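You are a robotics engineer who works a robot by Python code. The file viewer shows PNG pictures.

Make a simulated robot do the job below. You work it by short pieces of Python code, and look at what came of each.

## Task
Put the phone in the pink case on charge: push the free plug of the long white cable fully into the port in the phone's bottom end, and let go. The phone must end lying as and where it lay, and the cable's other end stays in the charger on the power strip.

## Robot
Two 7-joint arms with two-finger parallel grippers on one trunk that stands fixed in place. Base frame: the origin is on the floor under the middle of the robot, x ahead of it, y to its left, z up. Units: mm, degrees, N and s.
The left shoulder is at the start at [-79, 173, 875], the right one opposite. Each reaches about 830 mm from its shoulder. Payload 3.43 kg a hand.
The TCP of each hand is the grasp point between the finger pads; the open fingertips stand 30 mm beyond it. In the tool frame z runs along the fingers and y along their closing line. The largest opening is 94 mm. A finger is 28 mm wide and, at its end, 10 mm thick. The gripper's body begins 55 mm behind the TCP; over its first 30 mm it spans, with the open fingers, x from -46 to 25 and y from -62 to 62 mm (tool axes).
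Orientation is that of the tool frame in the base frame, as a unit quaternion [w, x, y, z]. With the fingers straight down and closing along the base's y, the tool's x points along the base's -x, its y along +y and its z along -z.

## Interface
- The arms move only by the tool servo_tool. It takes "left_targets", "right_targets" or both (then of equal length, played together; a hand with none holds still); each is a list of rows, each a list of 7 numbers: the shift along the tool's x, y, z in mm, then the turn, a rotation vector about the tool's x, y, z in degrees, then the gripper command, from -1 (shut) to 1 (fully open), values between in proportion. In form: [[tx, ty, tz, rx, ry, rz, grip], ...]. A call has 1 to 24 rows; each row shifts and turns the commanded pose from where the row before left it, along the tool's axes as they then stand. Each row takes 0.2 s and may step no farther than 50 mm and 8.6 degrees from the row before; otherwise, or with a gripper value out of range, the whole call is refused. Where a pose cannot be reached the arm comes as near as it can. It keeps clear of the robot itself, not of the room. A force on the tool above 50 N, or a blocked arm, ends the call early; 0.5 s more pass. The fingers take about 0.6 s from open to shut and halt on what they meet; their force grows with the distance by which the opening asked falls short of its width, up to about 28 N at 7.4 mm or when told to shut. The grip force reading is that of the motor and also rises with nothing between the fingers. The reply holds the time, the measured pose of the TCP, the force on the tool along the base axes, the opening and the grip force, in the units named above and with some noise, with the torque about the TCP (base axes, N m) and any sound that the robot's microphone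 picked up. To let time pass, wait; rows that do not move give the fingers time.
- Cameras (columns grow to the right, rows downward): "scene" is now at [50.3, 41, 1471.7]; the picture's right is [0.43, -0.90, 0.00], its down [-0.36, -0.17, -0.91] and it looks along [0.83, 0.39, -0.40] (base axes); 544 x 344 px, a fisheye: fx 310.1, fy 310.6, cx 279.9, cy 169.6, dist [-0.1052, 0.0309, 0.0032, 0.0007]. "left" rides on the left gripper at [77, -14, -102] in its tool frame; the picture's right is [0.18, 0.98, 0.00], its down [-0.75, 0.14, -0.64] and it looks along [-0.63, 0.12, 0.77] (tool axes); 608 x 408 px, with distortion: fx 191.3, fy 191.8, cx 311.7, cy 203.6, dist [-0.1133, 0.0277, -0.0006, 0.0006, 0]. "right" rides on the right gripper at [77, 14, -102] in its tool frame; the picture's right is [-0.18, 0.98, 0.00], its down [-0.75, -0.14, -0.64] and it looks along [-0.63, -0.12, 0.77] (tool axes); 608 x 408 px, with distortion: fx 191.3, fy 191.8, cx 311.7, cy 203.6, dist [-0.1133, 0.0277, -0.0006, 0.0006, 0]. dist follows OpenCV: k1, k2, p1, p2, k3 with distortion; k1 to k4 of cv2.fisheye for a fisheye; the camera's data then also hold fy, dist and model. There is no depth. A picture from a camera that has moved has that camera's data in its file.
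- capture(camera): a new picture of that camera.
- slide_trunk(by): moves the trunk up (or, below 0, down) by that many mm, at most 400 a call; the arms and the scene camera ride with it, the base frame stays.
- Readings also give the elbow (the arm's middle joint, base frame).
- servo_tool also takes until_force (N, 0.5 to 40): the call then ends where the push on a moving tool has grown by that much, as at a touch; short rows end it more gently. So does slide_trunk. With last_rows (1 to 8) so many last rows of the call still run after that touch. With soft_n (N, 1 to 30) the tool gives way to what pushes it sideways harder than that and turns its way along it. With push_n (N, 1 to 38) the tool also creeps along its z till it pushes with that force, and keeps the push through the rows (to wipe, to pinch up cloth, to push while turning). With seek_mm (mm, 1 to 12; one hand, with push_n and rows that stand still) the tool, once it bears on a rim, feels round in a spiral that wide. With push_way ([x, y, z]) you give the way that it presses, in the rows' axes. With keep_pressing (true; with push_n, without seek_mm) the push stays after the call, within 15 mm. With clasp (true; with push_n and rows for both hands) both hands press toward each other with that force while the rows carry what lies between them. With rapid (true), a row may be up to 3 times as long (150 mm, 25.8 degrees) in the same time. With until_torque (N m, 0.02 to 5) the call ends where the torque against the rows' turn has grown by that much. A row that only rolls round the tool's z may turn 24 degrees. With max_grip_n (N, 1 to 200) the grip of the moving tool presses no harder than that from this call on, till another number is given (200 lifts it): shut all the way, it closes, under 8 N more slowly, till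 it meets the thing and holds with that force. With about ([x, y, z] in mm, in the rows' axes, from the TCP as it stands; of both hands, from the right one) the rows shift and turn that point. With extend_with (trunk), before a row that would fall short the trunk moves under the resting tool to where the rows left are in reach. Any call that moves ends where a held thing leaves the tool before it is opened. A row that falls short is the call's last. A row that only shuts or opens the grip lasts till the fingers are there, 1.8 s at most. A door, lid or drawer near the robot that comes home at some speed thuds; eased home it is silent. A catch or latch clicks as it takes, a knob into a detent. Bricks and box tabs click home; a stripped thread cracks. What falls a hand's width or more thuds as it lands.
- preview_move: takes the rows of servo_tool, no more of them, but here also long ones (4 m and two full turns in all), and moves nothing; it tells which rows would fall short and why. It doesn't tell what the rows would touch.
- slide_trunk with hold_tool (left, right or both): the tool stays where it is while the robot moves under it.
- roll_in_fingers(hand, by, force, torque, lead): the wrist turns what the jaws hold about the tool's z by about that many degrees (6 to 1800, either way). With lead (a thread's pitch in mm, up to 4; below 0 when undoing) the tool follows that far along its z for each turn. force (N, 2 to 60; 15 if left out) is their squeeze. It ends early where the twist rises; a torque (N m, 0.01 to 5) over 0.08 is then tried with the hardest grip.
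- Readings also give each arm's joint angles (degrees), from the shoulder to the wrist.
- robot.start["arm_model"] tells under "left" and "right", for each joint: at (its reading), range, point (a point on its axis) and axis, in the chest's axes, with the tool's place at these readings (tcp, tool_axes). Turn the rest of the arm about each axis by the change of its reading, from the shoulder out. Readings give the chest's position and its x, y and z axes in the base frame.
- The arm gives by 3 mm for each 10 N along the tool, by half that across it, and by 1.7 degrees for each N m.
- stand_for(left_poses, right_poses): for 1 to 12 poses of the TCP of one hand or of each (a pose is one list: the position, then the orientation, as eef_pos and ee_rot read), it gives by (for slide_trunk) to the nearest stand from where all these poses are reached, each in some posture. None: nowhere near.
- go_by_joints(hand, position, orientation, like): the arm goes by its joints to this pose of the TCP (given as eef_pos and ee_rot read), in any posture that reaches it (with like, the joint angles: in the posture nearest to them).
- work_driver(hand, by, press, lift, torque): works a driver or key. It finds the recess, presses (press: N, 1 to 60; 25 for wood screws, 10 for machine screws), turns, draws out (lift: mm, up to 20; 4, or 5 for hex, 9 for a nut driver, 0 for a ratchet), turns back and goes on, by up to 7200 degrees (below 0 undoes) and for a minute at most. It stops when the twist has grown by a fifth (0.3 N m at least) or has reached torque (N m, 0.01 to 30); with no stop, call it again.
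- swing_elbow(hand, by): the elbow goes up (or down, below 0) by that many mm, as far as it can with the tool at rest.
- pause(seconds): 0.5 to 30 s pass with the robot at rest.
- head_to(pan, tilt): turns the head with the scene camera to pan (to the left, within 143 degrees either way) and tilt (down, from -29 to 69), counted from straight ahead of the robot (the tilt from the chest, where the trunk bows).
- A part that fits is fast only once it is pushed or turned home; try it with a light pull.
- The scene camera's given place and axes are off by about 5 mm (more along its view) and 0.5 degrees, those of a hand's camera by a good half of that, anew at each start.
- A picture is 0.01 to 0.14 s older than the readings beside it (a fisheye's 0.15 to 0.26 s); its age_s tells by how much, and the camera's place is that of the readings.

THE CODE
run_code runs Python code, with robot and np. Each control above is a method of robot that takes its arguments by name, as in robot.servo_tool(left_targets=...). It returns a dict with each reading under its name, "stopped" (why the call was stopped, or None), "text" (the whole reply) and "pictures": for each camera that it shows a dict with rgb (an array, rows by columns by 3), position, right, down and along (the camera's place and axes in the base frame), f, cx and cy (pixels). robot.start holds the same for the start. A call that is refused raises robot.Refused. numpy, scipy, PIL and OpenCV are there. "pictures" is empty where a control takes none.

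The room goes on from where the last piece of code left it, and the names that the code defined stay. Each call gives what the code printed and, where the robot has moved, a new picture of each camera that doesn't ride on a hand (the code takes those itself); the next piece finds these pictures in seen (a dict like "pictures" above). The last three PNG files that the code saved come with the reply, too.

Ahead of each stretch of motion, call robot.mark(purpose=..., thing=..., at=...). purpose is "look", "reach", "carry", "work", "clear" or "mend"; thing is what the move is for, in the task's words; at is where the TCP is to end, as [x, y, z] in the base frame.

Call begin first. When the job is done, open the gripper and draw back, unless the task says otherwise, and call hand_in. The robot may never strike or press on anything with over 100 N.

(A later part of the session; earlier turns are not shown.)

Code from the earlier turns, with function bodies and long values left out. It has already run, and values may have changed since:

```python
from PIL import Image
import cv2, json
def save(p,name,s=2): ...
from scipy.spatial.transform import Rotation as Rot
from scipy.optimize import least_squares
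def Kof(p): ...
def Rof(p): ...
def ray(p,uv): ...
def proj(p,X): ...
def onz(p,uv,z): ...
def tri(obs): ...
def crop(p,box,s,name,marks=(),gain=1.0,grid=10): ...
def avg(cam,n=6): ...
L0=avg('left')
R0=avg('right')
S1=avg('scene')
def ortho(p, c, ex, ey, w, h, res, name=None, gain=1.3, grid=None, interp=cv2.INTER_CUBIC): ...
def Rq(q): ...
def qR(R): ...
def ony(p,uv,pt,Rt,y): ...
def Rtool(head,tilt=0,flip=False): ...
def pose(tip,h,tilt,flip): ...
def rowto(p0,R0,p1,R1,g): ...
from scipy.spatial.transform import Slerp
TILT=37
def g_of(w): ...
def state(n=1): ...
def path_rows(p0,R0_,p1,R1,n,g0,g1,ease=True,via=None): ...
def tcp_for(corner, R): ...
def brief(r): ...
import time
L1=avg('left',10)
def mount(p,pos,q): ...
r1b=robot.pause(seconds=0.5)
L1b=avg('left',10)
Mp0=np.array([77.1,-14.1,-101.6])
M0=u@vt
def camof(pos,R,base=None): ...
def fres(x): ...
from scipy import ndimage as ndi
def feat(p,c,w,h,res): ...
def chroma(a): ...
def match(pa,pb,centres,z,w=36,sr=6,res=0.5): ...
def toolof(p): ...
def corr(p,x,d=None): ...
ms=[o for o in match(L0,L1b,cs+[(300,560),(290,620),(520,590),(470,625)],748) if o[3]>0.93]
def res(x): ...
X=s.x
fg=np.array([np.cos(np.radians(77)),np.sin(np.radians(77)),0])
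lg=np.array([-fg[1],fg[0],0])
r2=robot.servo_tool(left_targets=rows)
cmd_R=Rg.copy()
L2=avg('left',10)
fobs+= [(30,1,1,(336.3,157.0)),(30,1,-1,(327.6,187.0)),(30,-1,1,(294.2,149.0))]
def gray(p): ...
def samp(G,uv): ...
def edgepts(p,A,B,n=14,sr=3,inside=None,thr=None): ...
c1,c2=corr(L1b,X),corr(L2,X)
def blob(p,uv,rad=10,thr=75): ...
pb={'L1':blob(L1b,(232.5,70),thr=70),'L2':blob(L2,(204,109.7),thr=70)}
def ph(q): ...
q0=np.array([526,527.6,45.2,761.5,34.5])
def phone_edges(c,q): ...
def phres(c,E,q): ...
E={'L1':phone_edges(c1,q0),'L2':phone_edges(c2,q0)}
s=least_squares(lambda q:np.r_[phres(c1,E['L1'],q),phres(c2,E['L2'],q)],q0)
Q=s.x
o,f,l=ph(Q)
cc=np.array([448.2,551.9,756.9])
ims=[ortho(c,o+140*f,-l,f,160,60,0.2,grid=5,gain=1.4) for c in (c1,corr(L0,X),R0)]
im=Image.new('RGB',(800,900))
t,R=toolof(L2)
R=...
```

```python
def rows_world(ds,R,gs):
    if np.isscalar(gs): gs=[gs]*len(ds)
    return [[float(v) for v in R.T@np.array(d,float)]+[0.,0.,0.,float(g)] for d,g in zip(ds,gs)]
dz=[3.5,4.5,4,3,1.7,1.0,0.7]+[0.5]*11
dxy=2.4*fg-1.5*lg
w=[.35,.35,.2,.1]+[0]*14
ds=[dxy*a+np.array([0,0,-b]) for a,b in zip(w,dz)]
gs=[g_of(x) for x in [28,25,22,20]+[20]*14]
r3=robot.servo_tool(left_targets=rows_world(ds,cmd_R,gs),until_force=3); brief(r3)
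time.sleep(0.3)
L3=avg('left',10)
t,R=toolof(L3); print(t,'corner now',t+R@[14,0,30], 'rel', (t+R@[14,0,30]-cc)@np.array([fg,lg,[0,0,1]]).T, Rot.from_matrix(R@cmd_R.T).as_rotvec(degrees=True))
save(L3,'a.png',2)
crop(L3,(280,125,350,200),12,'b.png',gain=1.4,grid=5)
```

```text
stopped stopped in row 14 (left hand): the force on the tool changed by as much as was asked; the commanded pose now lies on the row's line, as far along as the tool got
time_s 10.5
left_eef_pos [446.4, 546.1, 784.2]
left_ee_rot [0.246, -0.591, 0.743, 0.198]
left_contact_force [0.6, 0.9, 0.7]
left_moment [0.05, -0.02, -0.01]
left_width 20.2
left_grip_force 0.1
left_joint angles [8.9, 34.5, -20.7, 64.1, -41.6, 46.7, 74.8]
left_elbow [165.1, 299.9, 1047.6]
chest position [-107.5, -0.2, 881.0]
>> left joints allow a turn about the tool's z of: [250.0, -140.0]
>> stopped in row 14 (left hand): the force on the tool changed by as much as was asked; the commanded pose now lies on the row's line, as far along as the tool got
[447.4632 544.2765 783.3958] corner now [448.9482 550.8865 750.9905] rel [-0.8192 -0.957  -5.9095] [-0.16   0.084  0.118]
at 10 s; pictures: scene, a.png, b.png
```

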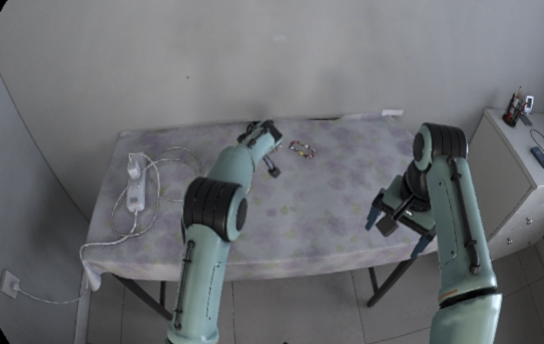

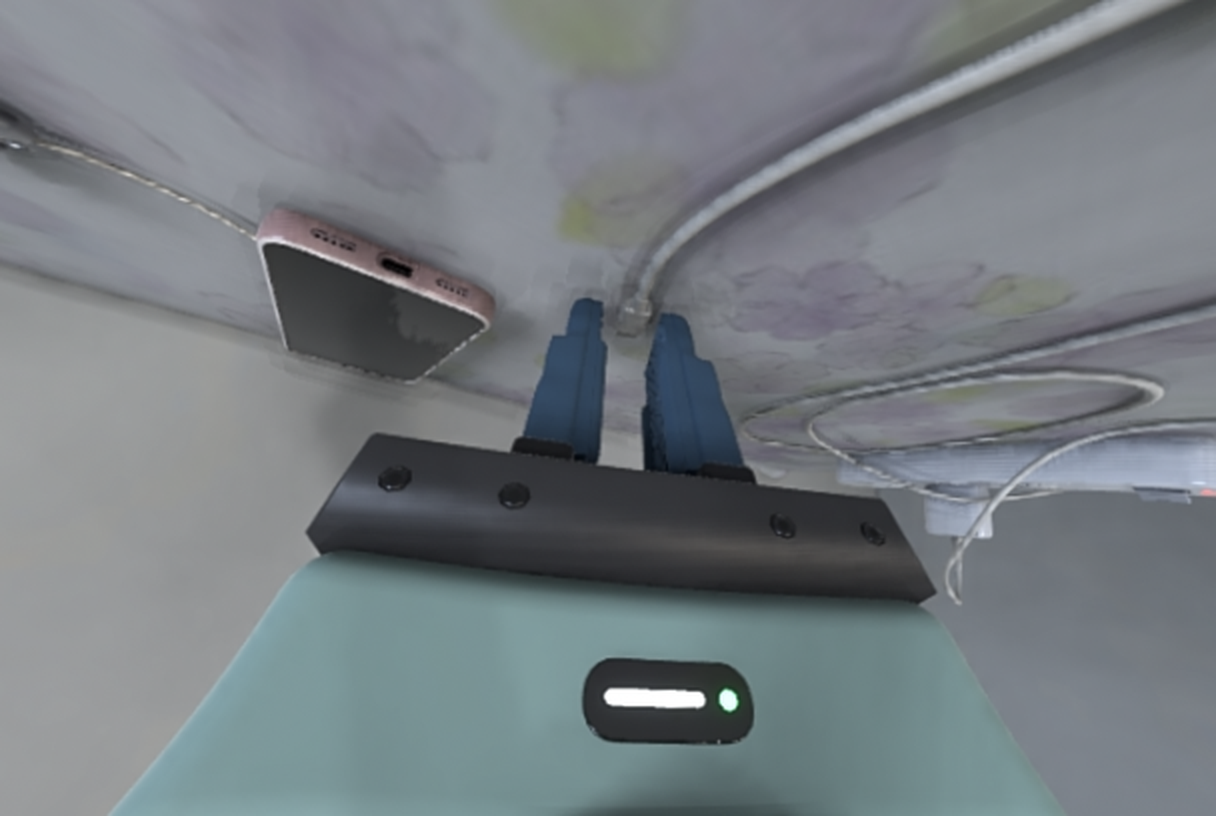

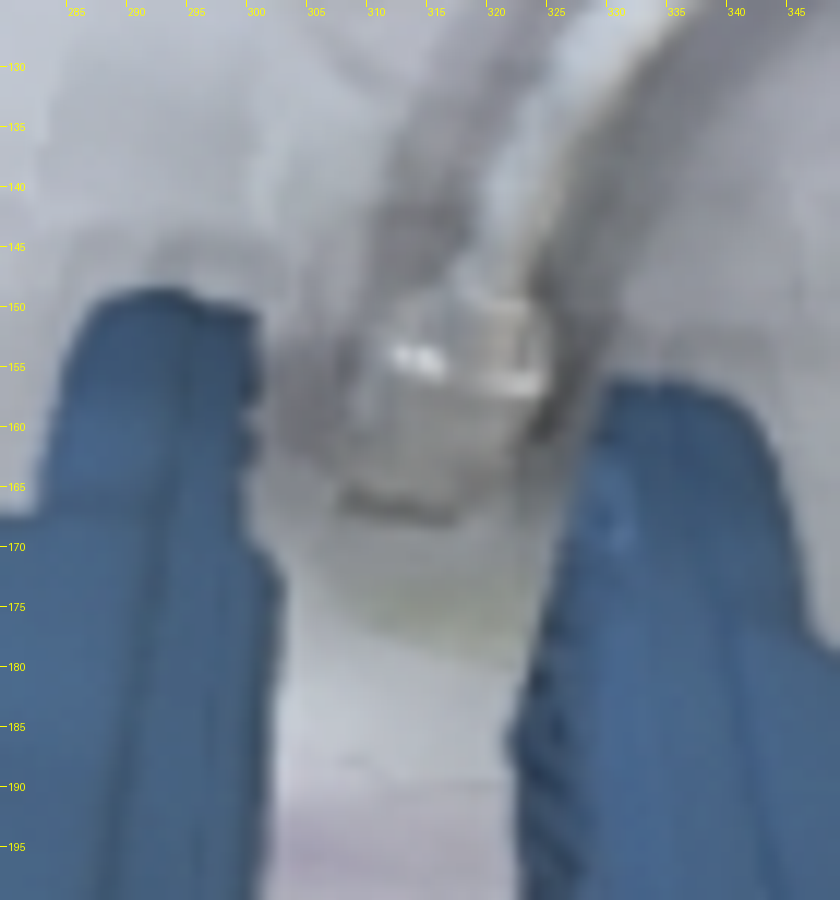

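```python
c3=corr(L3,X)
pb['L3']=blob(L3,(198.5,133),thr=70)
print(pb['L3'],proj(c3,[523.6252,524.3819,756.3992]))
E['L3']=phone_edges(c3,Q)
print(phres(c3,E['L3'],Q).round(2))
for o_ in match(c1,c3,[(455,503),(385,543),(420,590),(370,575),(400,530),(345,525)],X[8]): print(o_)
ims=[ortho(c,cc,-lg,fg,30,60,0.08,grid=2,gain=1.6) for c in (c2,c3)]
im=Image.new('RGB',(750,750))
for i,a in enumerate(ims): im.paste(a,(375*i,0))
im.save('a.png')
crop(L3,(120,95,260,200),8,'c.png',gain=1.4)
```

```text
[197.5645 132.9445] [[198.128  133.9485]]
[-0.99 -0.93 -0.79 -1.05 -0.98 -1.   -0.84 -0.94 -1.04 -1.05 -0.98 -1.17 -1.18 -1.01  0.99  1.07  1.25  0.89  0.89  0.88  0.79  0.53  0.79  0.7
  0.7   0.69  0.69  0.86  0.3   0.24  0.25  0.19  0.19  0.25  0.19  0.13  0.13  0.13  0.07  0.13  0.13  0.13]
((455, 503), array([308.4092,  42.6523]), array([298.6355, 101.6186]), np.float32(0.99666905), array([-0.1112, -1.2676,  0.    ]))
((385, 543), array([384.5996,  90.1516]), array([410.0654, 152.845 ]), np.float32(0.9819625), array([ 0.8654, -1.7464,  0.    ]))
((370, 575), array([389.1191, 114.3947]), array([412.5459, 173.7104]), np.float32(0.98622686), array([ 0.6578, -2.0821,  0.    ]))
((400, 530), array([372.1395,  77.0479]), array([394.1585, 140.2371]), np.float32(0.9861874), array([ 0.6338, -1.3577,  0.    ]))
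((345, 525), array([437.0985,  79.0785]), array([489.8788, 144.5947]), np.float32(0.99779576), array([ 1.0296, -1.6558,  0.    ]))
at 10 s; pictures: a.png, c.png
```

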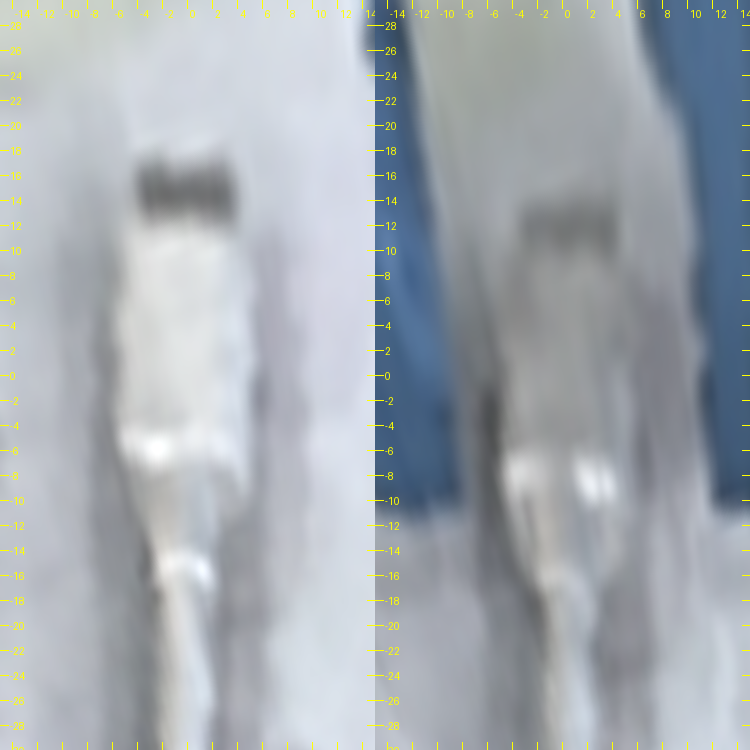

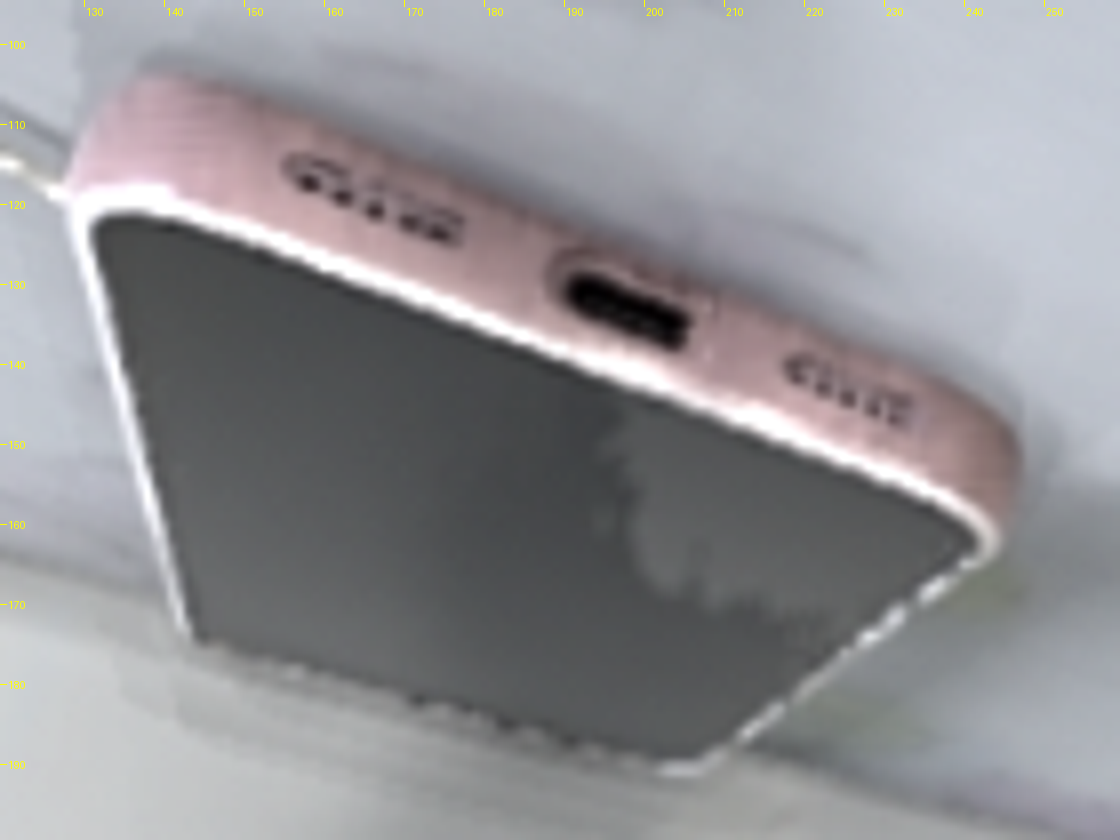

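```python
fobs+= [(20.2,1,1,(329.8,155.8)),(20.2,1,-1,(321.5,186.0)),(20.2,-1,1,(301.0,150.3))]
views={'L0':L0,'L1':L1b,'L2':L2,'L3':L3}
reads={'L0':[326.65,444.15,1033.4],'L1':r1b['left_eef_pos'],'L2':r2['left_eef_pos'],'L3':r3['left_eef_pos']}
def rayN(p,uv):
    a=np.array(uv,float).reshape(-1,1,2)
    n=cv2.undistortPointsIter(a,Kof(p),np.array(p['dist'],float),None,None,(3,100,1e-9)).reshape(-1,2)
    d=np.c_[n,np.ones(len(n))]; return d/np.linalg.norm(d,axis=1)[:,None]
cs2=[(455,503),(385,543),(370,575),(400,530),(345,525),(380,510),(360,550),(500,470),(480,450),(455,455),(410,595)]
cv={k:corr(v,X) for k,v in views.items()}
MM=[('L0','L1',o_) for o_ in ms]
for a,b in [('L1','L2'),('L1','L3'),('L2','L3')]:
    for o_ in match(cv[a],cv[b],cs2,X[8],w=30,sr=5):
        ok=all(12<u[1]<180 for u in o_[1:3])
        if o_[3]>0.975 and ok and o_[0]!=(410,595): MM.append((a,b,o_)); print(a,b,o_[0],o_[3],o_[4])
MR=[(a,b,rayN(L1,o_[1])[0],rayN(L1,o_[2])[0]) for a,b,o_ in MM]
ER={k:{e:rayN(L1,p) for e,p in v.items()} for k,v in E.items()}
def phres2(c,Er,q):
    o,f,l=ph(q);out=[];R=Rof(c)
    for k,rs in Er.items():
        A,d={'near':(o,l),'left':(o+q[4]*l,f),'right':(o-q[4]*l,f)}[k]
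        n=np.cross(A-c['position'],d);n/=np.linalg.norm(n); out.append(191*(rs@R.T)@n)
    return np.concatenate(out)
def BA(keys):
    def unpack(x): return {k:corr(views[k],x,x[17+6*i:23+6*i]) for i,k in enumerate(keys)}
    def res(x):
        C=unpack(x);Rs={k:Rof(c) for k,c in C.items()};r=[]
        for a,b,da,db in MR:
            if a not in C or b not in C: continue
            d=Rs[a]@da;P=C[a]['position']+d*(x[8]-C[a]['position'][2])/d[2]
            v=Rs[b].T@(P-C[b]['position']);v/=np.linalg.norm(v)
            r.append(191*(v-db)/(0.6 if a=='L0' else 0.3))
        for k in ER:
            if k in C: r.append(phres2(C[k],ER[k],x[9:14])/0.35)
        for k in pb:
            if k in C: r.append((proj(C[k],x[14:17])[0]-pb[k])/0.15)
        for i,k in enumerate(keys):
            d=x[17+6*i:23+6*i]; r+= [d[:3]/1.0,d[3:]/0.15,(toolof(views[k])[0]+d[:3]-reads[k])/0.8]
        r+=[fres(x),x[:3]/2.5,x[3:6]/0.3,x[6:8]/1]
        return np.concatenate(r)
    x0=np.r_[X[:9],Q,523.6,524.4,756.4,np.zeros(6*len(keys))]
    s=least_squares(res,x0,loss='soft_l1'); sd=np.sqrt(np.diag(np.linalg.inv(s.jac.T@s.jac)))
    x=s.x; print('mount',x[:8],'table',x[8],sd[8],'\nphone',x[9:14],'port',x[14:17],sd[14:17],'rms',np.std(s.fun))
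    for i,k in enumerate(keys):
        d=x[17+6*i:23+6*i]; t=toolof(views[k])[0]+d[:3]; print(k,d,'tool',t,'minus reading',t-reads[k])
    return x,unpack(x)
XB,C=BA(['L0','L1','L2','L3'])
def tooltrue(c,x=None):
    x=XB if x is None else x
    R=Rof(c)@(M0@Rot.from_rotvec(x[3:6],degrees=True).as_matrix()).T; return c['position']-R@(Mp0+x[:3]),R
t,R=tooltrue(C['L3']); print('corner',t+R@[14,0,30])
cn=t+R@[14,0,30]
ims=[ortho(C[k],np.r_[cn[:2],XB[8]+6.1],-lg,fg,30,60,0.08,grid=2,gain=1.6) for k in ('L1','L2','L3')]
im=Image.new('RGB',(1125,750))
for i,a in enumerate(ims): im.paste(a,(375*i,0))
im.save('a.png')
```

```text
L1 L2 (455, 503) 0.99834305 [ 0.0625 -0.0881  0.    ]
L1 L2 (385, 543) 0.98391104 [-0.3353 -0.101   0.    ]
L1 L2 (370, 575) 0.98149043 [-0.4683 -0.0979  0.    ]
L1 L2 (400, 530) 0.9863519 [-0.151  -0.0196  0.    ]
L1 L2 (345, 525) 0.99773085 [-0.1643 -0.3437  0.    ]
L1 L2 (380, 510) 0.99169695 [-0.1906 -0.2924  0.    ]
L1 L2 (360, 550) 0.97649264 [-0.1133  0.1338  0.    ]
L1 L3 (455, 503) 0.9968617 [-0.1089 -1.3019  0.    ]
L1 L3 (385, 543) 0.9790436 [ 0.7244 -1.6783  0.    ]
L1 L3 (370, 575) 0.9805053 [ 0.5949 -2.1017  0.    ]
L1 L3 (400, 530) 0.98339134 [ 0.5637 -1.3943  0.    ]
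L1 L3 (345, 525) 0.9978559 [ 1.0446 -1.6586  0.    ]
L1 L3 (380, 510) 0.9907857 [ 0.5795 -1.4729  0.    ]
L1 L3 (360, 550) 0.9785975 [ 0.9534 -1.5716  0.    ]
L2 L3 (455, 503) 0.9973985 [-0.1734 -1.2862  0.    ]
L2 L3 (385, 543) 0.9843884 [ 1.0843 -1.6542  0.    ]
L2 L3 (370, 575) 0.98491883 [ 1.1007 -2.0067  0.    ]
L2 L3 (400, 530) 0.9859209 [ 0.6586 -1.3788  0.    ]
L2 L3 (345, 525) 0.99823123 [ 1.4069 -1.4625  0.    ]
L2 L3 (380, 510) 0.99268323 [ 0.7335 -1.169   0.    ]
L2 L3 (360, 550) 0.9773258 [ 1.1482 -1.6435  0.    ]
mount [-5.2399  0.0085  4.1185 -0.1555  0.2587 -0.4079 -0.4851  0.5125] table 750.6724669964678 0.8064659424340723 
phone [524.2567 525.5758  45.1757 762.1781  34.7322] port [523.1199 524.5295 756.6735] [0.9396 1.2523 0.9138] rms 0.421701156874655
L0 [0.4734 1.4833 0.3416 0.0879 0.0075 0.0259] tool [ 326.3313  444.0388 1033.1933] minus reading [-0.3187 -0.1112 -0.2067]
L1 [-0.0838 -0.292  -0.0501  0.0315 -0.0119  0.0361] tool [439.5341 517.8368 865.3464] minus reading [-0.0659 -0.2632 -0.1536]
L2 [ 0.0436 -0.0504 -0.0428 -0.024  -0.0233 -0.073 ] tool [444.4685 543.0734 803.8041] minus reading [-0.4315  0.8734 -0.1959]
L3 [-0.1649  0.2635  0.7986  0.0238  0.0393  0.0401] tool [447.2982 544.54   784.1944] minus reading [ 0.8982 -1.56   -0.0056]
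corner [448.7564 551.1645 751.7909]
at 10 s; pictures: a.png
```

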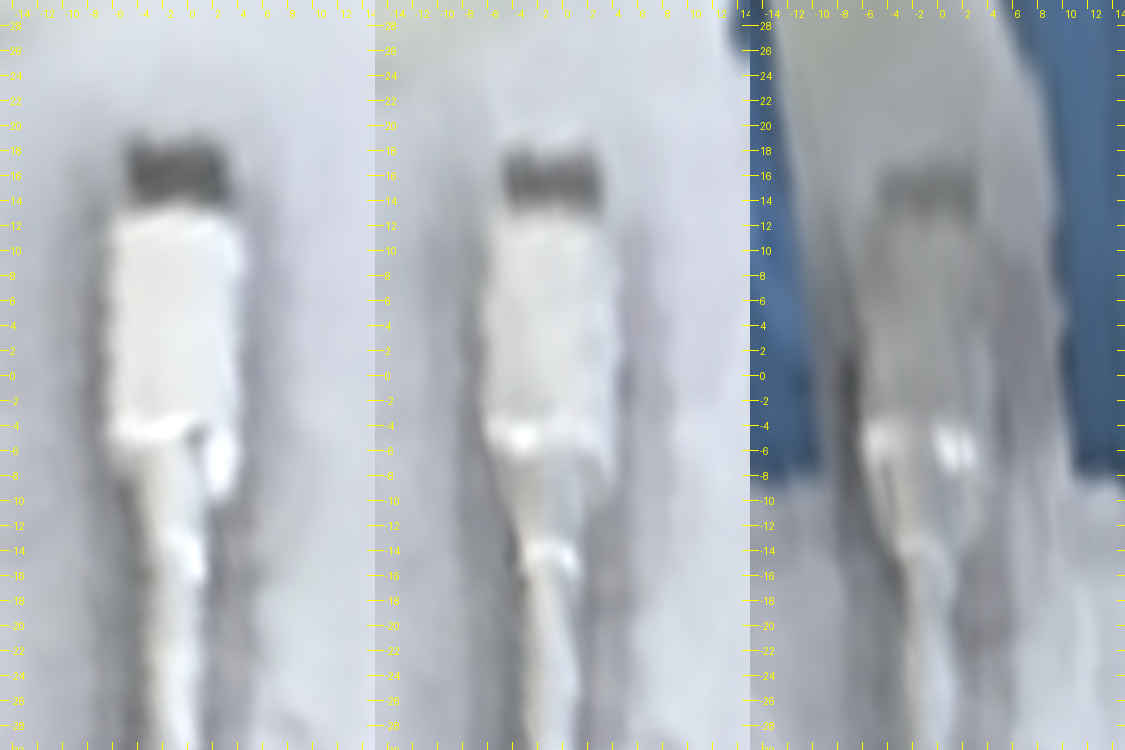

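```python
ds=[0.6*lg,0.5*lg,[0,0,0],[0,0,0],[0,0,0]]
gs=[g_of(15),g_of(11),g_of(6),-1,-1]
r4=robot.servo_tool(left_targets=rows_world(ds,cmd_R,gs)); brief(r4)
time.sleep(0.3)
L4=avg('left',12)
t,R=toolof(L4); print(t,'corner now',t+R@[14,0,30], Rot.from_matrix(R@cmd_R.T).as_rotvec(degrees=True))
save(L4,'a.png',2)
crop(L4,(285,125,345,195),14,'b.png',gain=1.8,grid=5)
```

```text
stopped None
time_s 12.0
left_eef_pos [444.8, 545.2, 783.7]
left_ee_rot [0.246, -0.591, 0.743, 0.198]
left_contact_force [0.5, -1.2, 0.5]
left_moment [-0.02, 0.0, 0.01]
left_width 9.6
left_grip_force 26.4
left_joint angles [8.9, 34.2, -20.9, 64.8, -41.8, 46.3, 74.9]
left_elbow [162.3, 300.5, 1048.1]
chest position [-107.5, -0.2, 881.0]
>> left joints allow a turn about the tool's z of: [250.0, -140.0]
[444.4564 544.9444 783.8314] corner now [445.8772 551.6233 751.4374] [-0.0366  0.2038  0.0873]
at 12 s; pictures: scene, a.png, b.png
```

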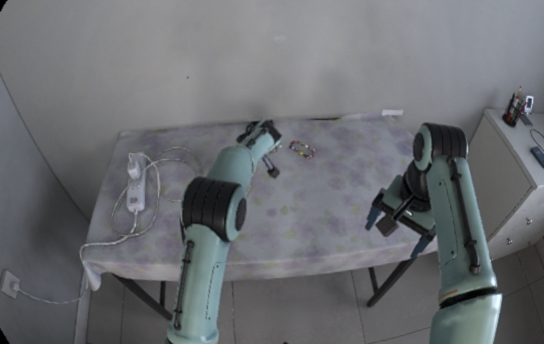

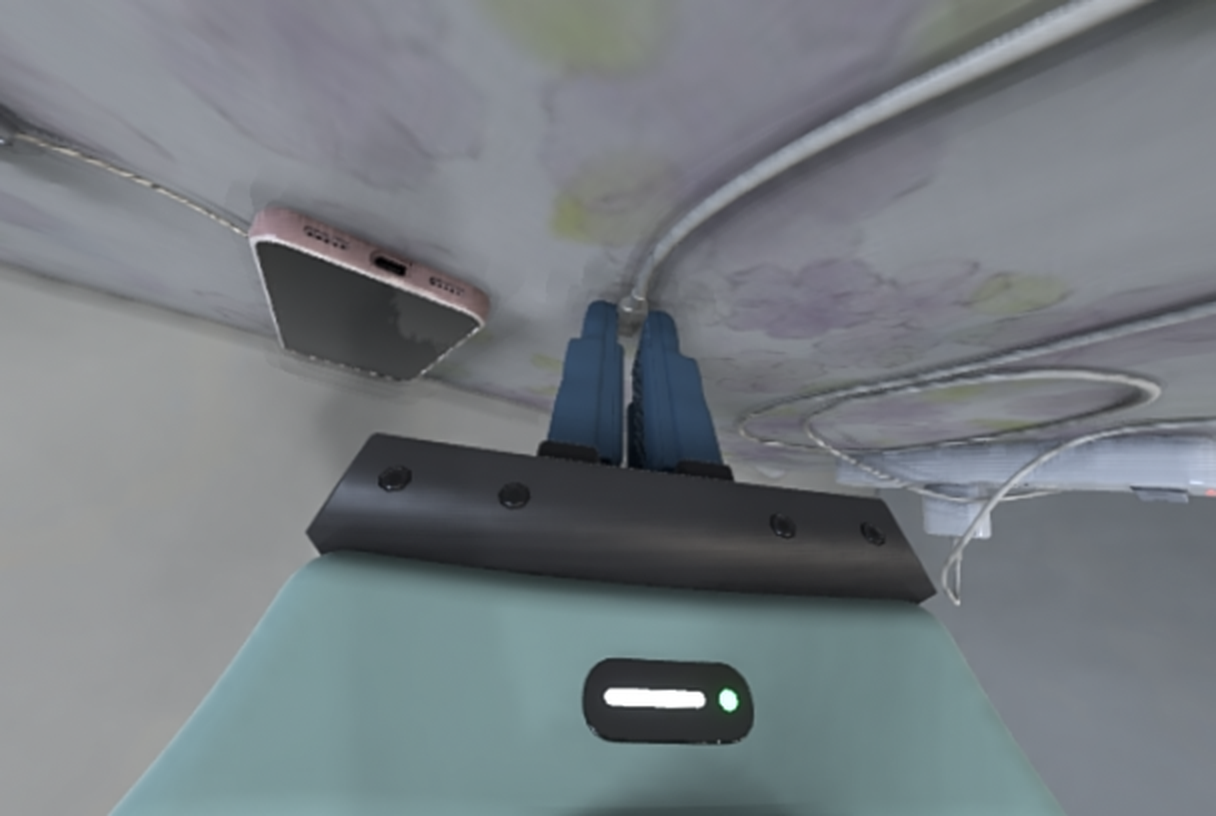

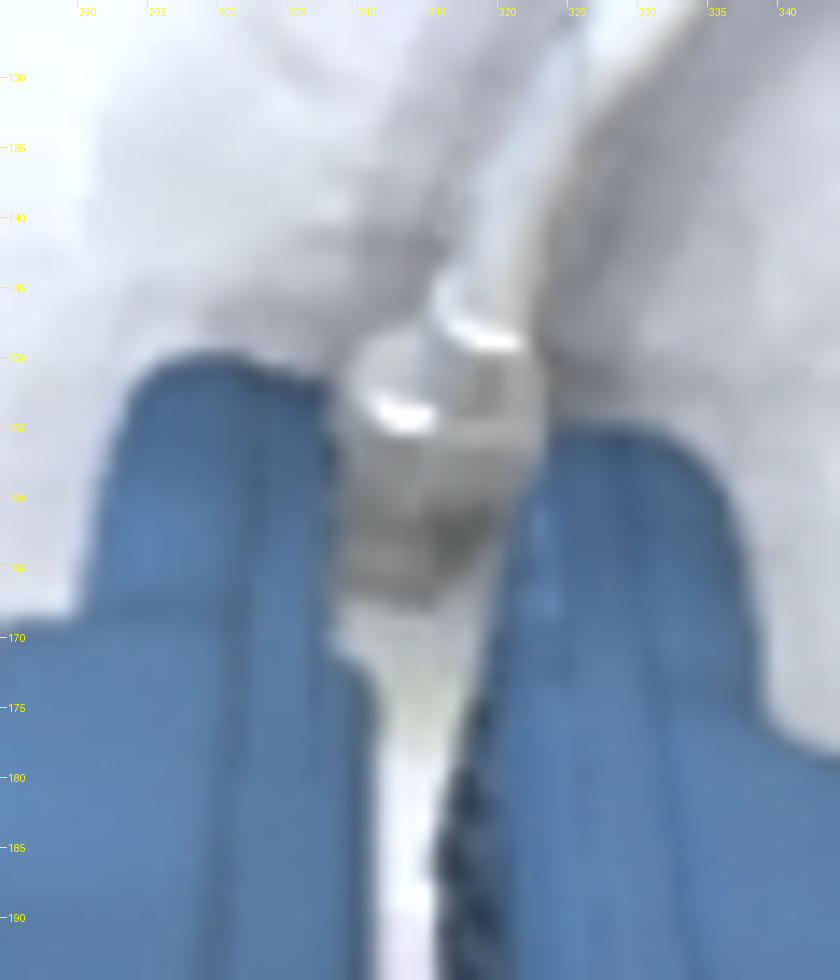

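```python
def addview(k,p,rd,ref,port_uv=None,cents=None,q=None):
    views[k]=p; reads[k]=rd; c=corr(p,XB)
    for a in ref:
        for o_ in match(C[a],c,cents or cs2,XB[8],w=30,sr=5):
            if o_[3]>0.975 and all(12<u[1]<180 and 10<u[0]<598 for u in o_[1:3]) and o_[0]!=(410,595):
                MR.append((a,k,rayN(L1,o_[1])[0],rayN(L1,o_[2])[0]))
    E[k]=phone_edges(c,XB[9:14]); ER[k]={e:rayN(L1,p_) for e,p_ in E[k].items()}
    if port_uv is not None: pb[k]=blob(p,port_uv,thr=70)
addview('L4',L4,r4['left_eef_pos'],['L2','L3'],port_uv=(195,132.5))
XB,C=BA(['L0','L1','L2','L3','L4'])
t4,R4=tooltrue(C['L4'])
tipw=onz(C['L4'],(312.2,167.4),XB[8]+4.25)-[0,0,1.2]
cn=t4+R4@[14,0,30]
print('corner',cn,'tip',tipw,(tipw-cn)@np.array([fg,lg,[0,0,1]]).T)
tipw=cn+20.5*fg; tipw[2]=XB[8]+3.05
tipT=R4.T@(tipw-t4); print(tipT)
o,f,l=ph(XB[9:14]); PORT=XB[14:17].copy()
Ri=Rtool(XB[11],TILT)
tgt=PORT-12*f-Ri@tipT
print(tgt)
# tip path: up, round, down and forward
from scipy.interpolate import CubicSpline
kt=[0,.2,.55,.85,1]
kp=[tipw,tipw+[0,0,6]-3*f-6*l,PORT-22*f+28*l+[0,0,8],PORT-18*f+1.5*l+[0,0,2],PORT-12*f]
sp=CubicSpline(kt,np.array(kp)); n=12
sl=Slerp([0,1],Rot.from_matrix([cmd_R,Ri]))
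rows=[];pp=tipw-cmd_R@tipT;RR=cmd_R
for i in range(1,n+1):
    t=i/n; s=np.clip(t/0.85,0,1); s=3*s*s-2*s**3; R=sl(s).as_matrix(); p=sp(t)-R@tipT
    print((sp(t)-PORT)@np.array([f,l,[0,0,1]]).T)
    rows.append(rowto(pp,RR,p,R,-1));pp=p;RR=R
print(robot.preview_move(left_targets=rows)['text'])
```

```text
mount [-5.2408 -0.0265  4.0884 -0.1527  0.2754 -0.4238 -0.4876  0.52  ] table 750.4595403847628 0.7285057761428514 
phone [524.1012 525.5585  45.201  762.0364  34.7533] port [523.0988 524.7239 756.3336] [0.8772 1.1803 0.8198] rms 0.4315017166928179
L0 [0.3772 1.4812 0.3271 0.0869 0.0297 0.0302] tool [ 326.2351  444.0367 1033.1788] minus reading [-0.4149 -0.1133 -0.2212]
L1 [-0.2519 -0.3015 -0.1432  0.0372  0.0101  0.02  ] tool [439.366  517.8273 865.2532] minus reading [-0.234  -0.2727 -0.2468]
L2 [-0.1381 -0.0571 -0.1838  0.0019 -0.008  -0.0938] tool [444.2868 543.0668 803.6631] minus reading [-0.6132  0.8668 -0.3369]
L3 [-0.3685  0.291   0.6345  0.0385  0.0433  0.0173] tool [447.0946 544.5675 784.0304] minus reading [ 0.6946 -1.5325 -0.1696]
L4 [ 0.7981  0.1583  0.3215 -0.0296 -0.0647  0.0636] tool [445.2545 545.1027 784.1529] minus reading [ 0.4545 -0.0973  0.4529]
corner [446.7045 551.7665 751.757 ] tip [450.2785 571.4008 753.5095] [19.935   0.9343  1.7525]
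[-3.445  -0.0503 40.9083]
[495.3218 496.8226 786.9312]
[-18.6195  85.3906  -0.2926]
[-19.8065  81.0647   2.22  ]
[-20.7607  72.486    4.5182]
[-21.4647  61.0527   6.4069]
[-21.9012  48.1629   7.6909]
[-22.0529  35.215    8.1749]
[-21.9008  23.5931   7.6703]
[-21.3626  14.1346   6.252 ]
[-20.2735   6.9664   4.3364]
[-18.4635   2.1682   2.363 ]
[-15.7624  -0.1804   0.771 ]
[-12.   0.   0.]
every row is in reach
at 12 s; pictures: scene
```

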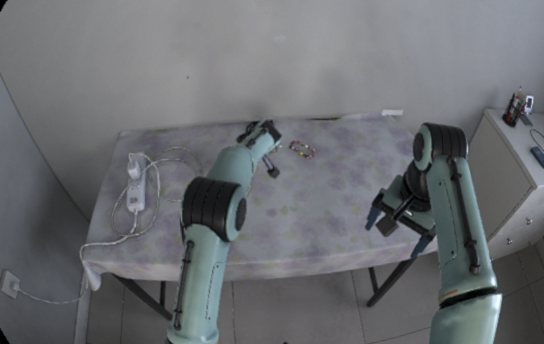

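```python
robot.mark(purpose='carry',thing='free plug of the long white cable',at=[float(v) for v in tgt])
r5=robot.servo_tool(left_targets=rows); brief(r5)
cmd_R=Ri.copy()
time.sleep(0.5)
L5=avg('left',12)
t,R=toolof(L5); print(t,tgt, Rot.from_matrix(R@cmd_R.T).as_rotvec(degrees=True))
save(L5,'a.png',2)
crop(L5,(285,130,345,195),14,'b.png',gain=1.8,grid=5)
crop(L5,(250,130,380,220),8,'c.png',gain=1.4)
```

```text
stopped None
time_s 14.9
left_eef_pos [495.5, 497.2, 787.3]
left_ee_rot [0.291, -0.368, 0.875, 0.122]
left_contact_force [-0.2, 0.4, -0.1]
left_moment [-0.01, -0.02, 0.03]
left_width 9.6
left_grip_force 26.6
left_joint angles [13.4, 30.3, -9.6, 70.3, -40.5, 31.5, 47.6]
left_elbow [145.4, 311.5, 1061.0]
chest position [-107.4, -0.2, 881.0]
>> left joints allow a turn about the tool's z of: [230.0, -180.0]
[496.1797 497.2947 787.7771] [495.3218 496.8226 786.9312] [-0.1605  0.007   0.2839]
at 15 s; pictures: scene, a.png, b.png, c.png
```

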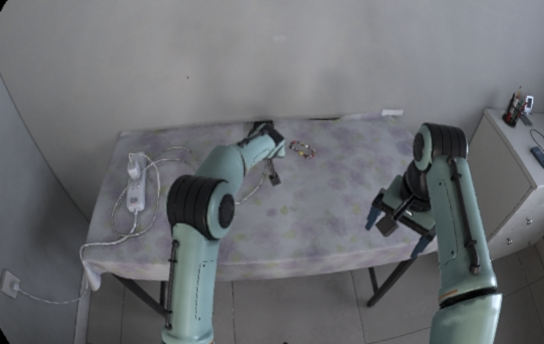

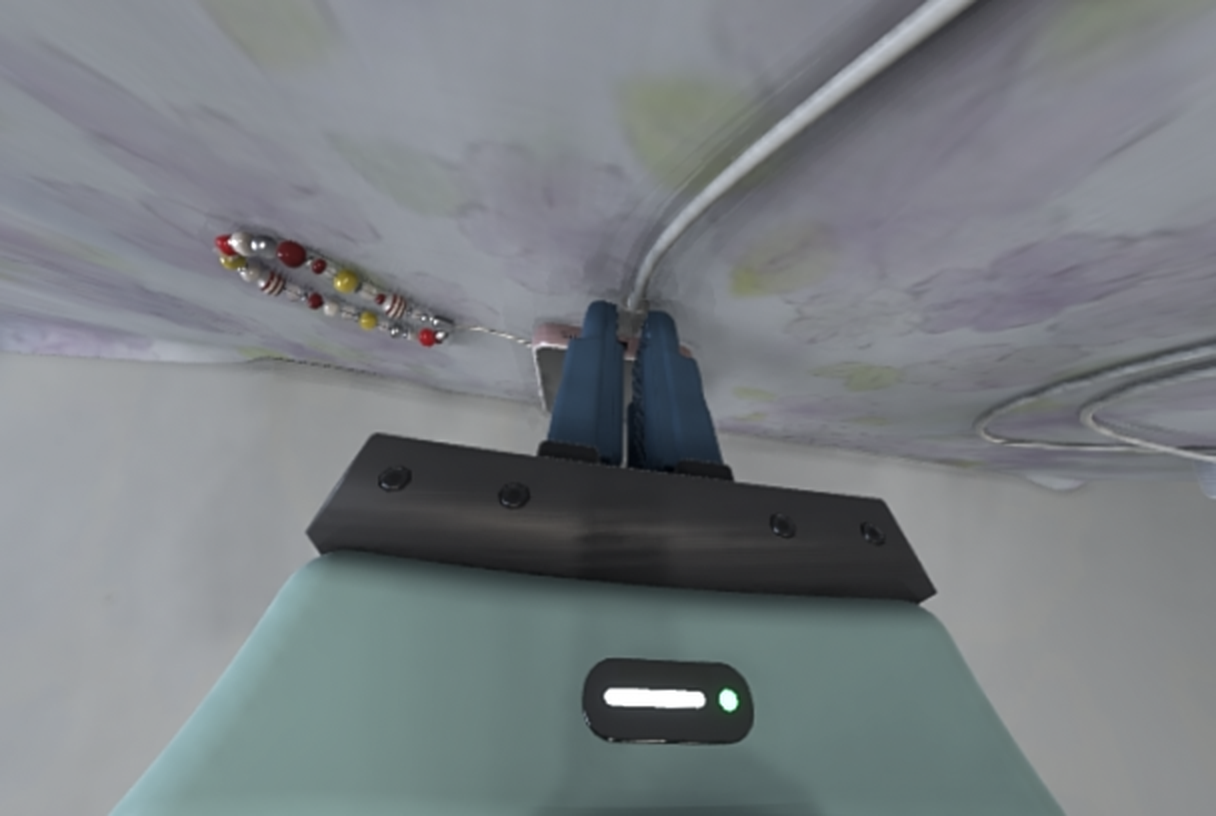

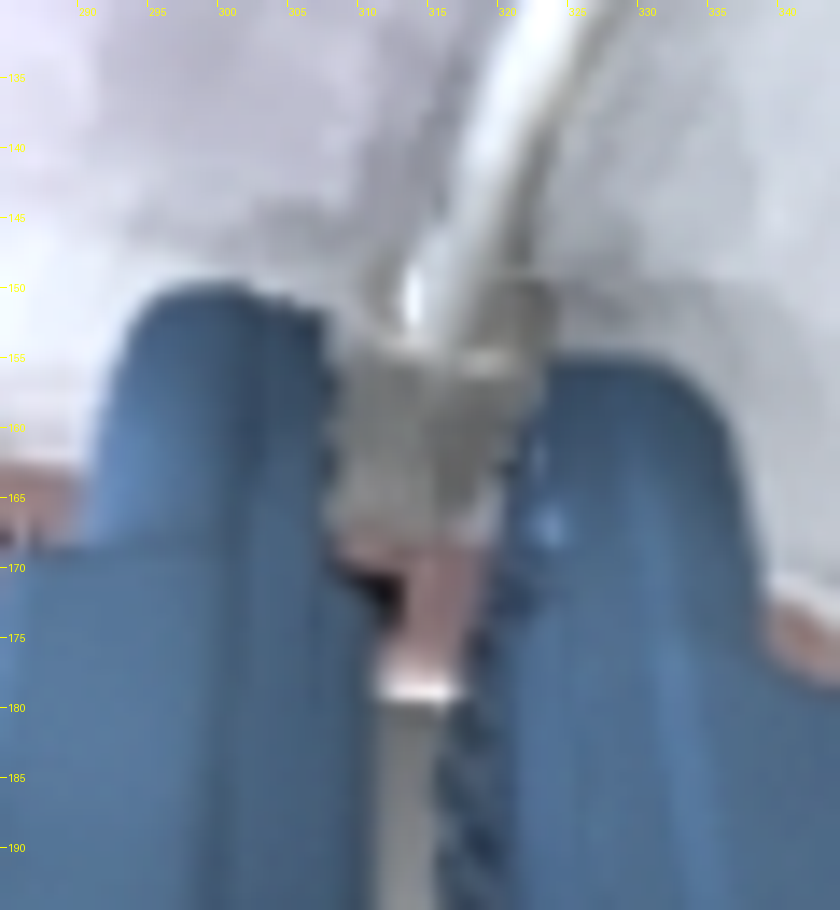

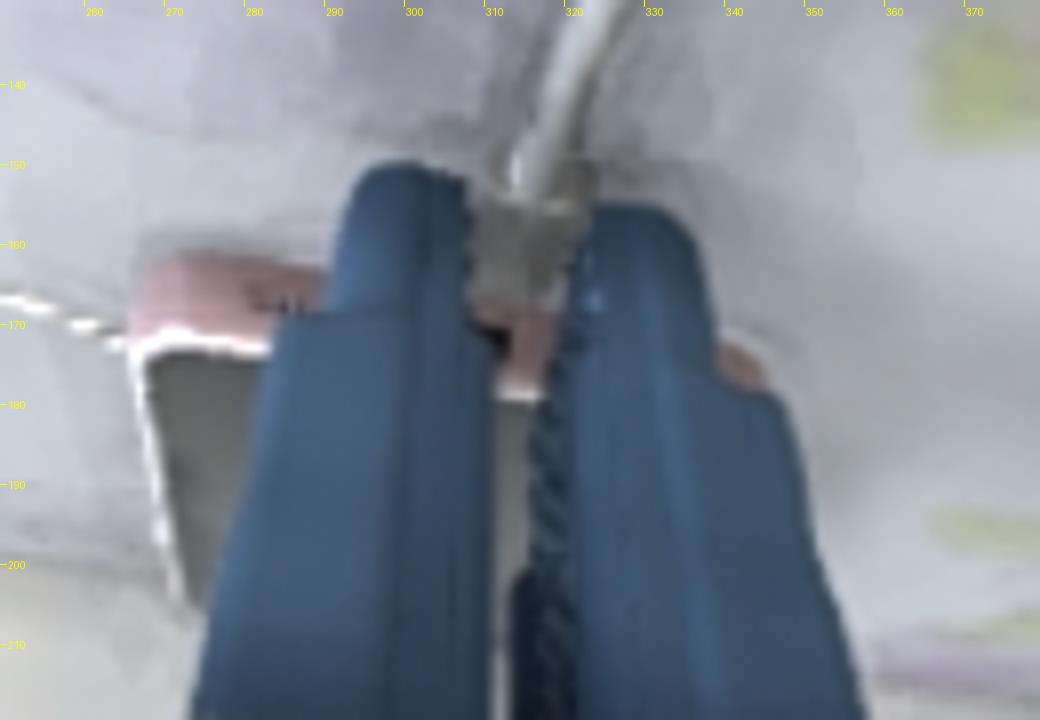

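```python
c5=corr(L5,XB)
views['L5']=L5; reads['L5']=r5['left_eef_pos']
cs3=[(455,503),(452,455),(505,462),(510,440),(520,400),(420,590),(490,470),(465,450),(560,420),(400,530),(500,620),(440,610)]
cL0=C['L0']
for a in ['L0','L1','L2']:
    for o_ in match(C[a],c5,cs3,XB[8],w=30,sr=5):
        ok=o_[3]>0.96 and all(12<u[1]<200 and 10<u[0]<598 for u in o_[1:3])
        print(a,o_[0],o_[1].round(),o_[2].round(),round(float(o_[3]),3),o_[4][:2],ok)
o,f,l=ph(XB[9:14]);w_=XB[13];ins=o+60*f
E['L5']={'near':np.r_[edgepts(c5,o-29*l,o-23*l,n=4,inside=ins),edgepts(c5,o+5*l,o+7*l,n=2,inside=ins)],'right':edgepts(c5,o-w_*l+12*f,o-w_*l+125*f,n=10,inside=ins)}
print(E['L5'],phres(c5,E['L5'],XB[9:14]))
def rect(c,u,v,a,b): return [c+sa*a*u+sb*b*v for sa in(-1,1) for sb in (-1,1)]
Z=np.array([0,0,1.])
t5,R5=tooltrue(c5); tip5=t5+R5@tipT
print('tip rel port',(tip5-PORT)@np.array([f,l,Z]).T)
crop(L5,(295,150,335,185),24,'a.png',gain=1.9,grid=5,marks=list(proj(c5,rect(PORT,l,Z,4.5,1.7)))+list(proj(c5,rect(tip5,l,Z,4.15,1.2))))
crop(L4,(295,150,335,185),24,'b.png',gain=1.9,grid=5,marks=list(proj(c5,rect(tip5,l,Z,4.15,1.2))))
```

```text
L0 (455, 503) [327. 166.] [379. 133.] 0.971 [1.7339 1.4909] True
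L0 (452, 455) [306. 161.] [343.  64.] 0.874 [ 2.6949 -1.414 ] False
L0 (505, 462) [305. 182.] [270. 118.] 0.867 [3.5558 1.2989] False
L0 (510, 440) [295. 182.] [235.  97.] 0.981 [1.9347 1.1069] True
L0 (520, 400) [278. 183.] [141.  46.] 0.86 [2.2055 1.1708] False
L0 (420, 590) [369. 160.] [447. 179.] 0.993 [1.8239 1.7924] True
L0 (490, 470) [309. 177.] [296. 117.] 0.859 [3.15   0.0166] False
L0 (465, 450) [302. 166.] [315.  71.] 0.98 [1.6229 0.5595] True
L0 (560, 420) [285. 197.] [165. 109.] 0.9 [1.6255 1.2261] False
L0 (400, 530) [345. 146.] [486. 138.] 0.953 [0.9138 1.6765] False
L1 (455, 503) [308.  42.] [378. 133.] 0.997 [1.8715 1.2975] True
L1 (420, 590) [342. 119.] [448. 179.] 0.995 [0.8725 2.3809] True
L1 (400, 530) [372.  77.] [486. 138.] 0.987 [0.978  1.7228] True
L1 (500, 620) [279. 129.] [371. 195.] 0.99 [2.4295 2.9643] True
L1 (440, 610) [324. 128.] [425. 188.] 0.994 [1.5821 3.0544] True
L2 (455, 503) [298.  74.] [378. 133.] 0.997 [1.6729 1.0117] True
L2 (452, 455) [285. -74.] [351.  72.] 0.087 [1.6687 3.3981] False
L2 (505, 462) [145. -30.] [269. 110.] 0.572 [-1.8756 -4.2868] False
L2 (400, 530) [389. 114.] [486. 138.] 0.988 [0.9362 1.6318] True
{'near': array([[274.8163, 172.8823],
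       [277.1736, 173.0665],
       [279.4464, 173.7445],
       [281.797 , 173.9293],
       [313.7202, 179.481 ],
       [315.9927, 179.665 ]]), 'right': array([[267.5394, 175.6538],
       [267.8665, 180.2949],
       [268.8021, 184.274 ],
       [269.668 , 187.7933],
       [269.8826, 191.0218],
       [270.6391, 193.8282],
       [270.9574, 196.4191],
       [271.5343, 198.7214],
       [272.1771, 200.7988],
       [272.4951, 202.7425]])} [1.3543 1.163  1.4565 1.2644 1.4766 1.2797 1.5385 1.9283 1.6432 1.3559 1.6484 1.3592 1.4574 1.264  0.9729 0.9733]
tip rel port [-11.124   -0.1983   0.7892]
at 15 s; pictures: a.png, b.png
```

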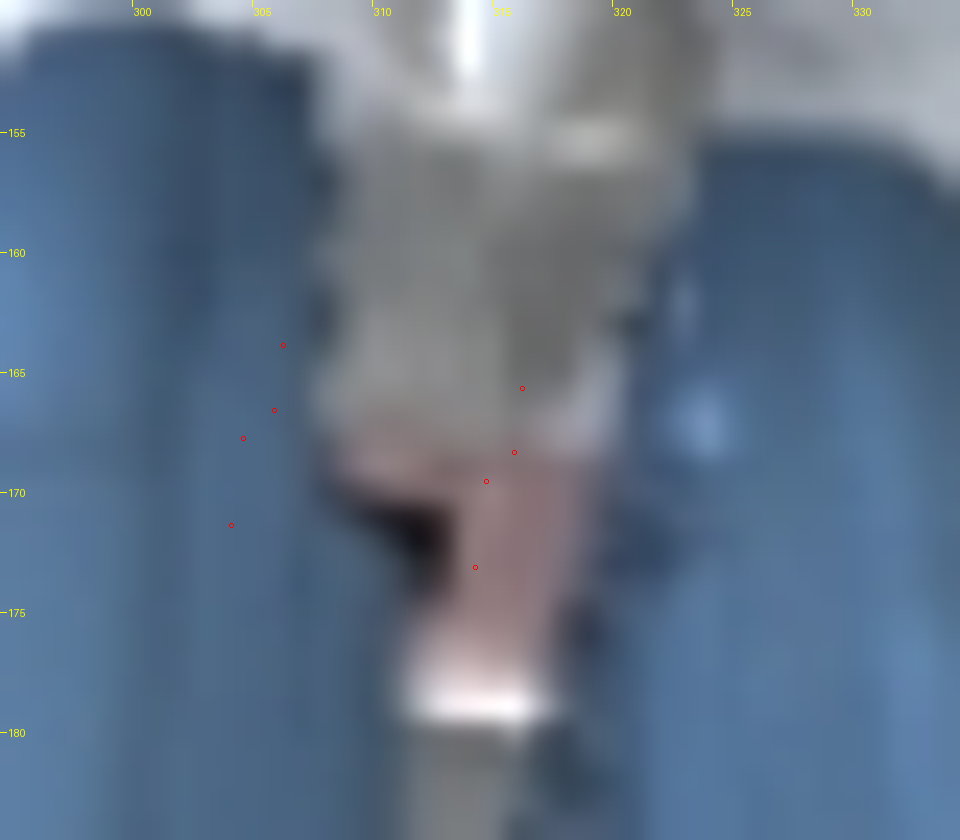

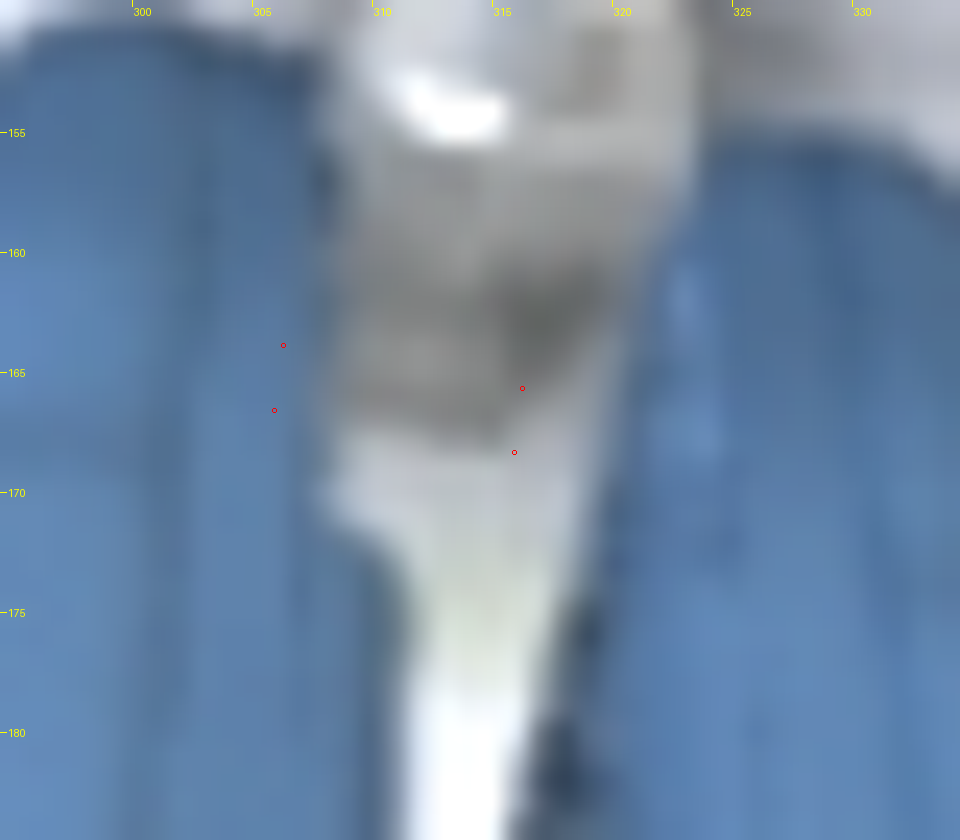

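```python
for a in ['L0','L1','L2']:
    for o_ in match(C[a],c5,cs3,XB[8],w=30,sr=5):
        if o_[3]>0.97 and all(12<u[1]<200 and 10<u[0]<598 for u in o_[1:3]) and o_[0] not in [(465,450),(500,620)]:
            MR.append((a,'L5',rayN(L1,o_[1])[0],rayN(L1,o_[2])[0]))
ER['L5']={e:rayN(L1,p_) for e,p_ in E['L5'].items()}
XB,C=BA(['L0','L1','L2','L3','L4','L5'])
o,f,l=ph(XB[9:14]); PORT=XB[14:17].copy(); B=np.array([f,l,Z]).T
t4,R4=tooltrue(C['L4']); cn=t4+R4@[14,0,30]
tipw=cn+20.2*fg; tipw[2]=XB[8]+3.05; tipT=R4.T@(tipw-t4); print('corner h',cn[2]-XB[8],tipT)
c5=C['L5'];t5,R5=tooltrue(c5); tip5=t5+R5@tipT
print('tip rel port',(tip5-PORT)@B, 'port rel screen edge',(PORT-o)@B,'port h',PORT[2]-XB[8])
print(phres(c5,E['L5'],XB[9:14]))
print(Rot.from_matrix(R5@Rtool(XB[11],TILT).T).as_rotvec(degrees=True)@B,Rot.from_matrix(R4@Rtool(77,TILT).T).as_rotvec(degrees=True)@np.array([fg,lg,Z]).T)
crop(L5,(295,150,335,185),24,'a.png',gain=1.9,grid=5,marks=list(proj(c5,rect(PORT,l,Z,4.5,1.7)))+list(proj(c5,rect(tip5,l,Z,4.15,1.2))))
ims=[ortho(C[k],PORT,-l,Z,60,14,0.05,grid=2,gain=1.4) for k in ('L2','L3','L4','L5')]
im=Image.new('RGB',(1200,1120))
for i,a in enumerate(ims): im.paste(a,(0,280*i))
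im.save('b.png')
```

```text
mount [-5.0381 -0.0375  3.7407 -0.156   0.2736 -0.4565 -0.4572  0.5843] table 750.2748539624386 0.6113443237228471 
phone [524.7729 525.6944  45.1958 761.9341  34.9773] port [523.7521 524.8709 756.1998] [0.785  1.0243 0.7303] rms 0.4437832290596162
L0 [0.4526 1.5288 0.2119 0.13   0.0231 0.0682] tool [ 326.3105  444.0843 1033.0636] minus reading [-0.3395 -0.0657 -0.3364]
L1 [-0.1715 -0.4628  0.3286  0.0279 -0.0029 -0.0006] tool [439.4464 517.666  865.725 ] minus reading [-0.1536 -0.434   0.225 ]
L2 [ 0.0122 -0.1104 -0.0447  0.0044 -0.0128 -0.1182] tool [444.4371 543.0135 803.8022] minus reading [-0.4629  0.8135 -0.1978]
L3 [-0.1814  0.245   0.6707  0.0381  0.047  -0.0037] tool [447.2818 544.5215 784.0665] minus reading [ 0.8818 -1.5785 -0.1335]
L4 [ 0.9731  0.1161  0.3561 -0.0299 -0.0617  0.0424] tool [445.4295 545.0605 784.1875] minus reading [ 0.6295 -0.1395  0.4875]
L5 [-0.9703  0.134  -0.9807 -0.0102 -0.0021  0.049 ] tool [495.2094 497.4288 786.7964] minus reading [-0.2906  0.2288 -0.5036]
corner h 1.5166879347136728 [-3.0737 -0.0424 40.9032]
tip rel port [-12.5806   0.9679  -0.2791] port rel screen edge [-1.3036  0.144  -5.7343] port h 5.924977730648266
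[ 0.0098 -0.1852  0.1049 -0.0905  0.0967 -0.1006 -0.1128  0.3666  0.1611 -0.0549  0.3019  0.0707  0.2216  0.0763 -0.1707 -0.13  ]
[-0.1168  0.1245  0.3381] [0.1235 0.0969 0.1296]
at 15 s; pictures: a.png, b.png
```

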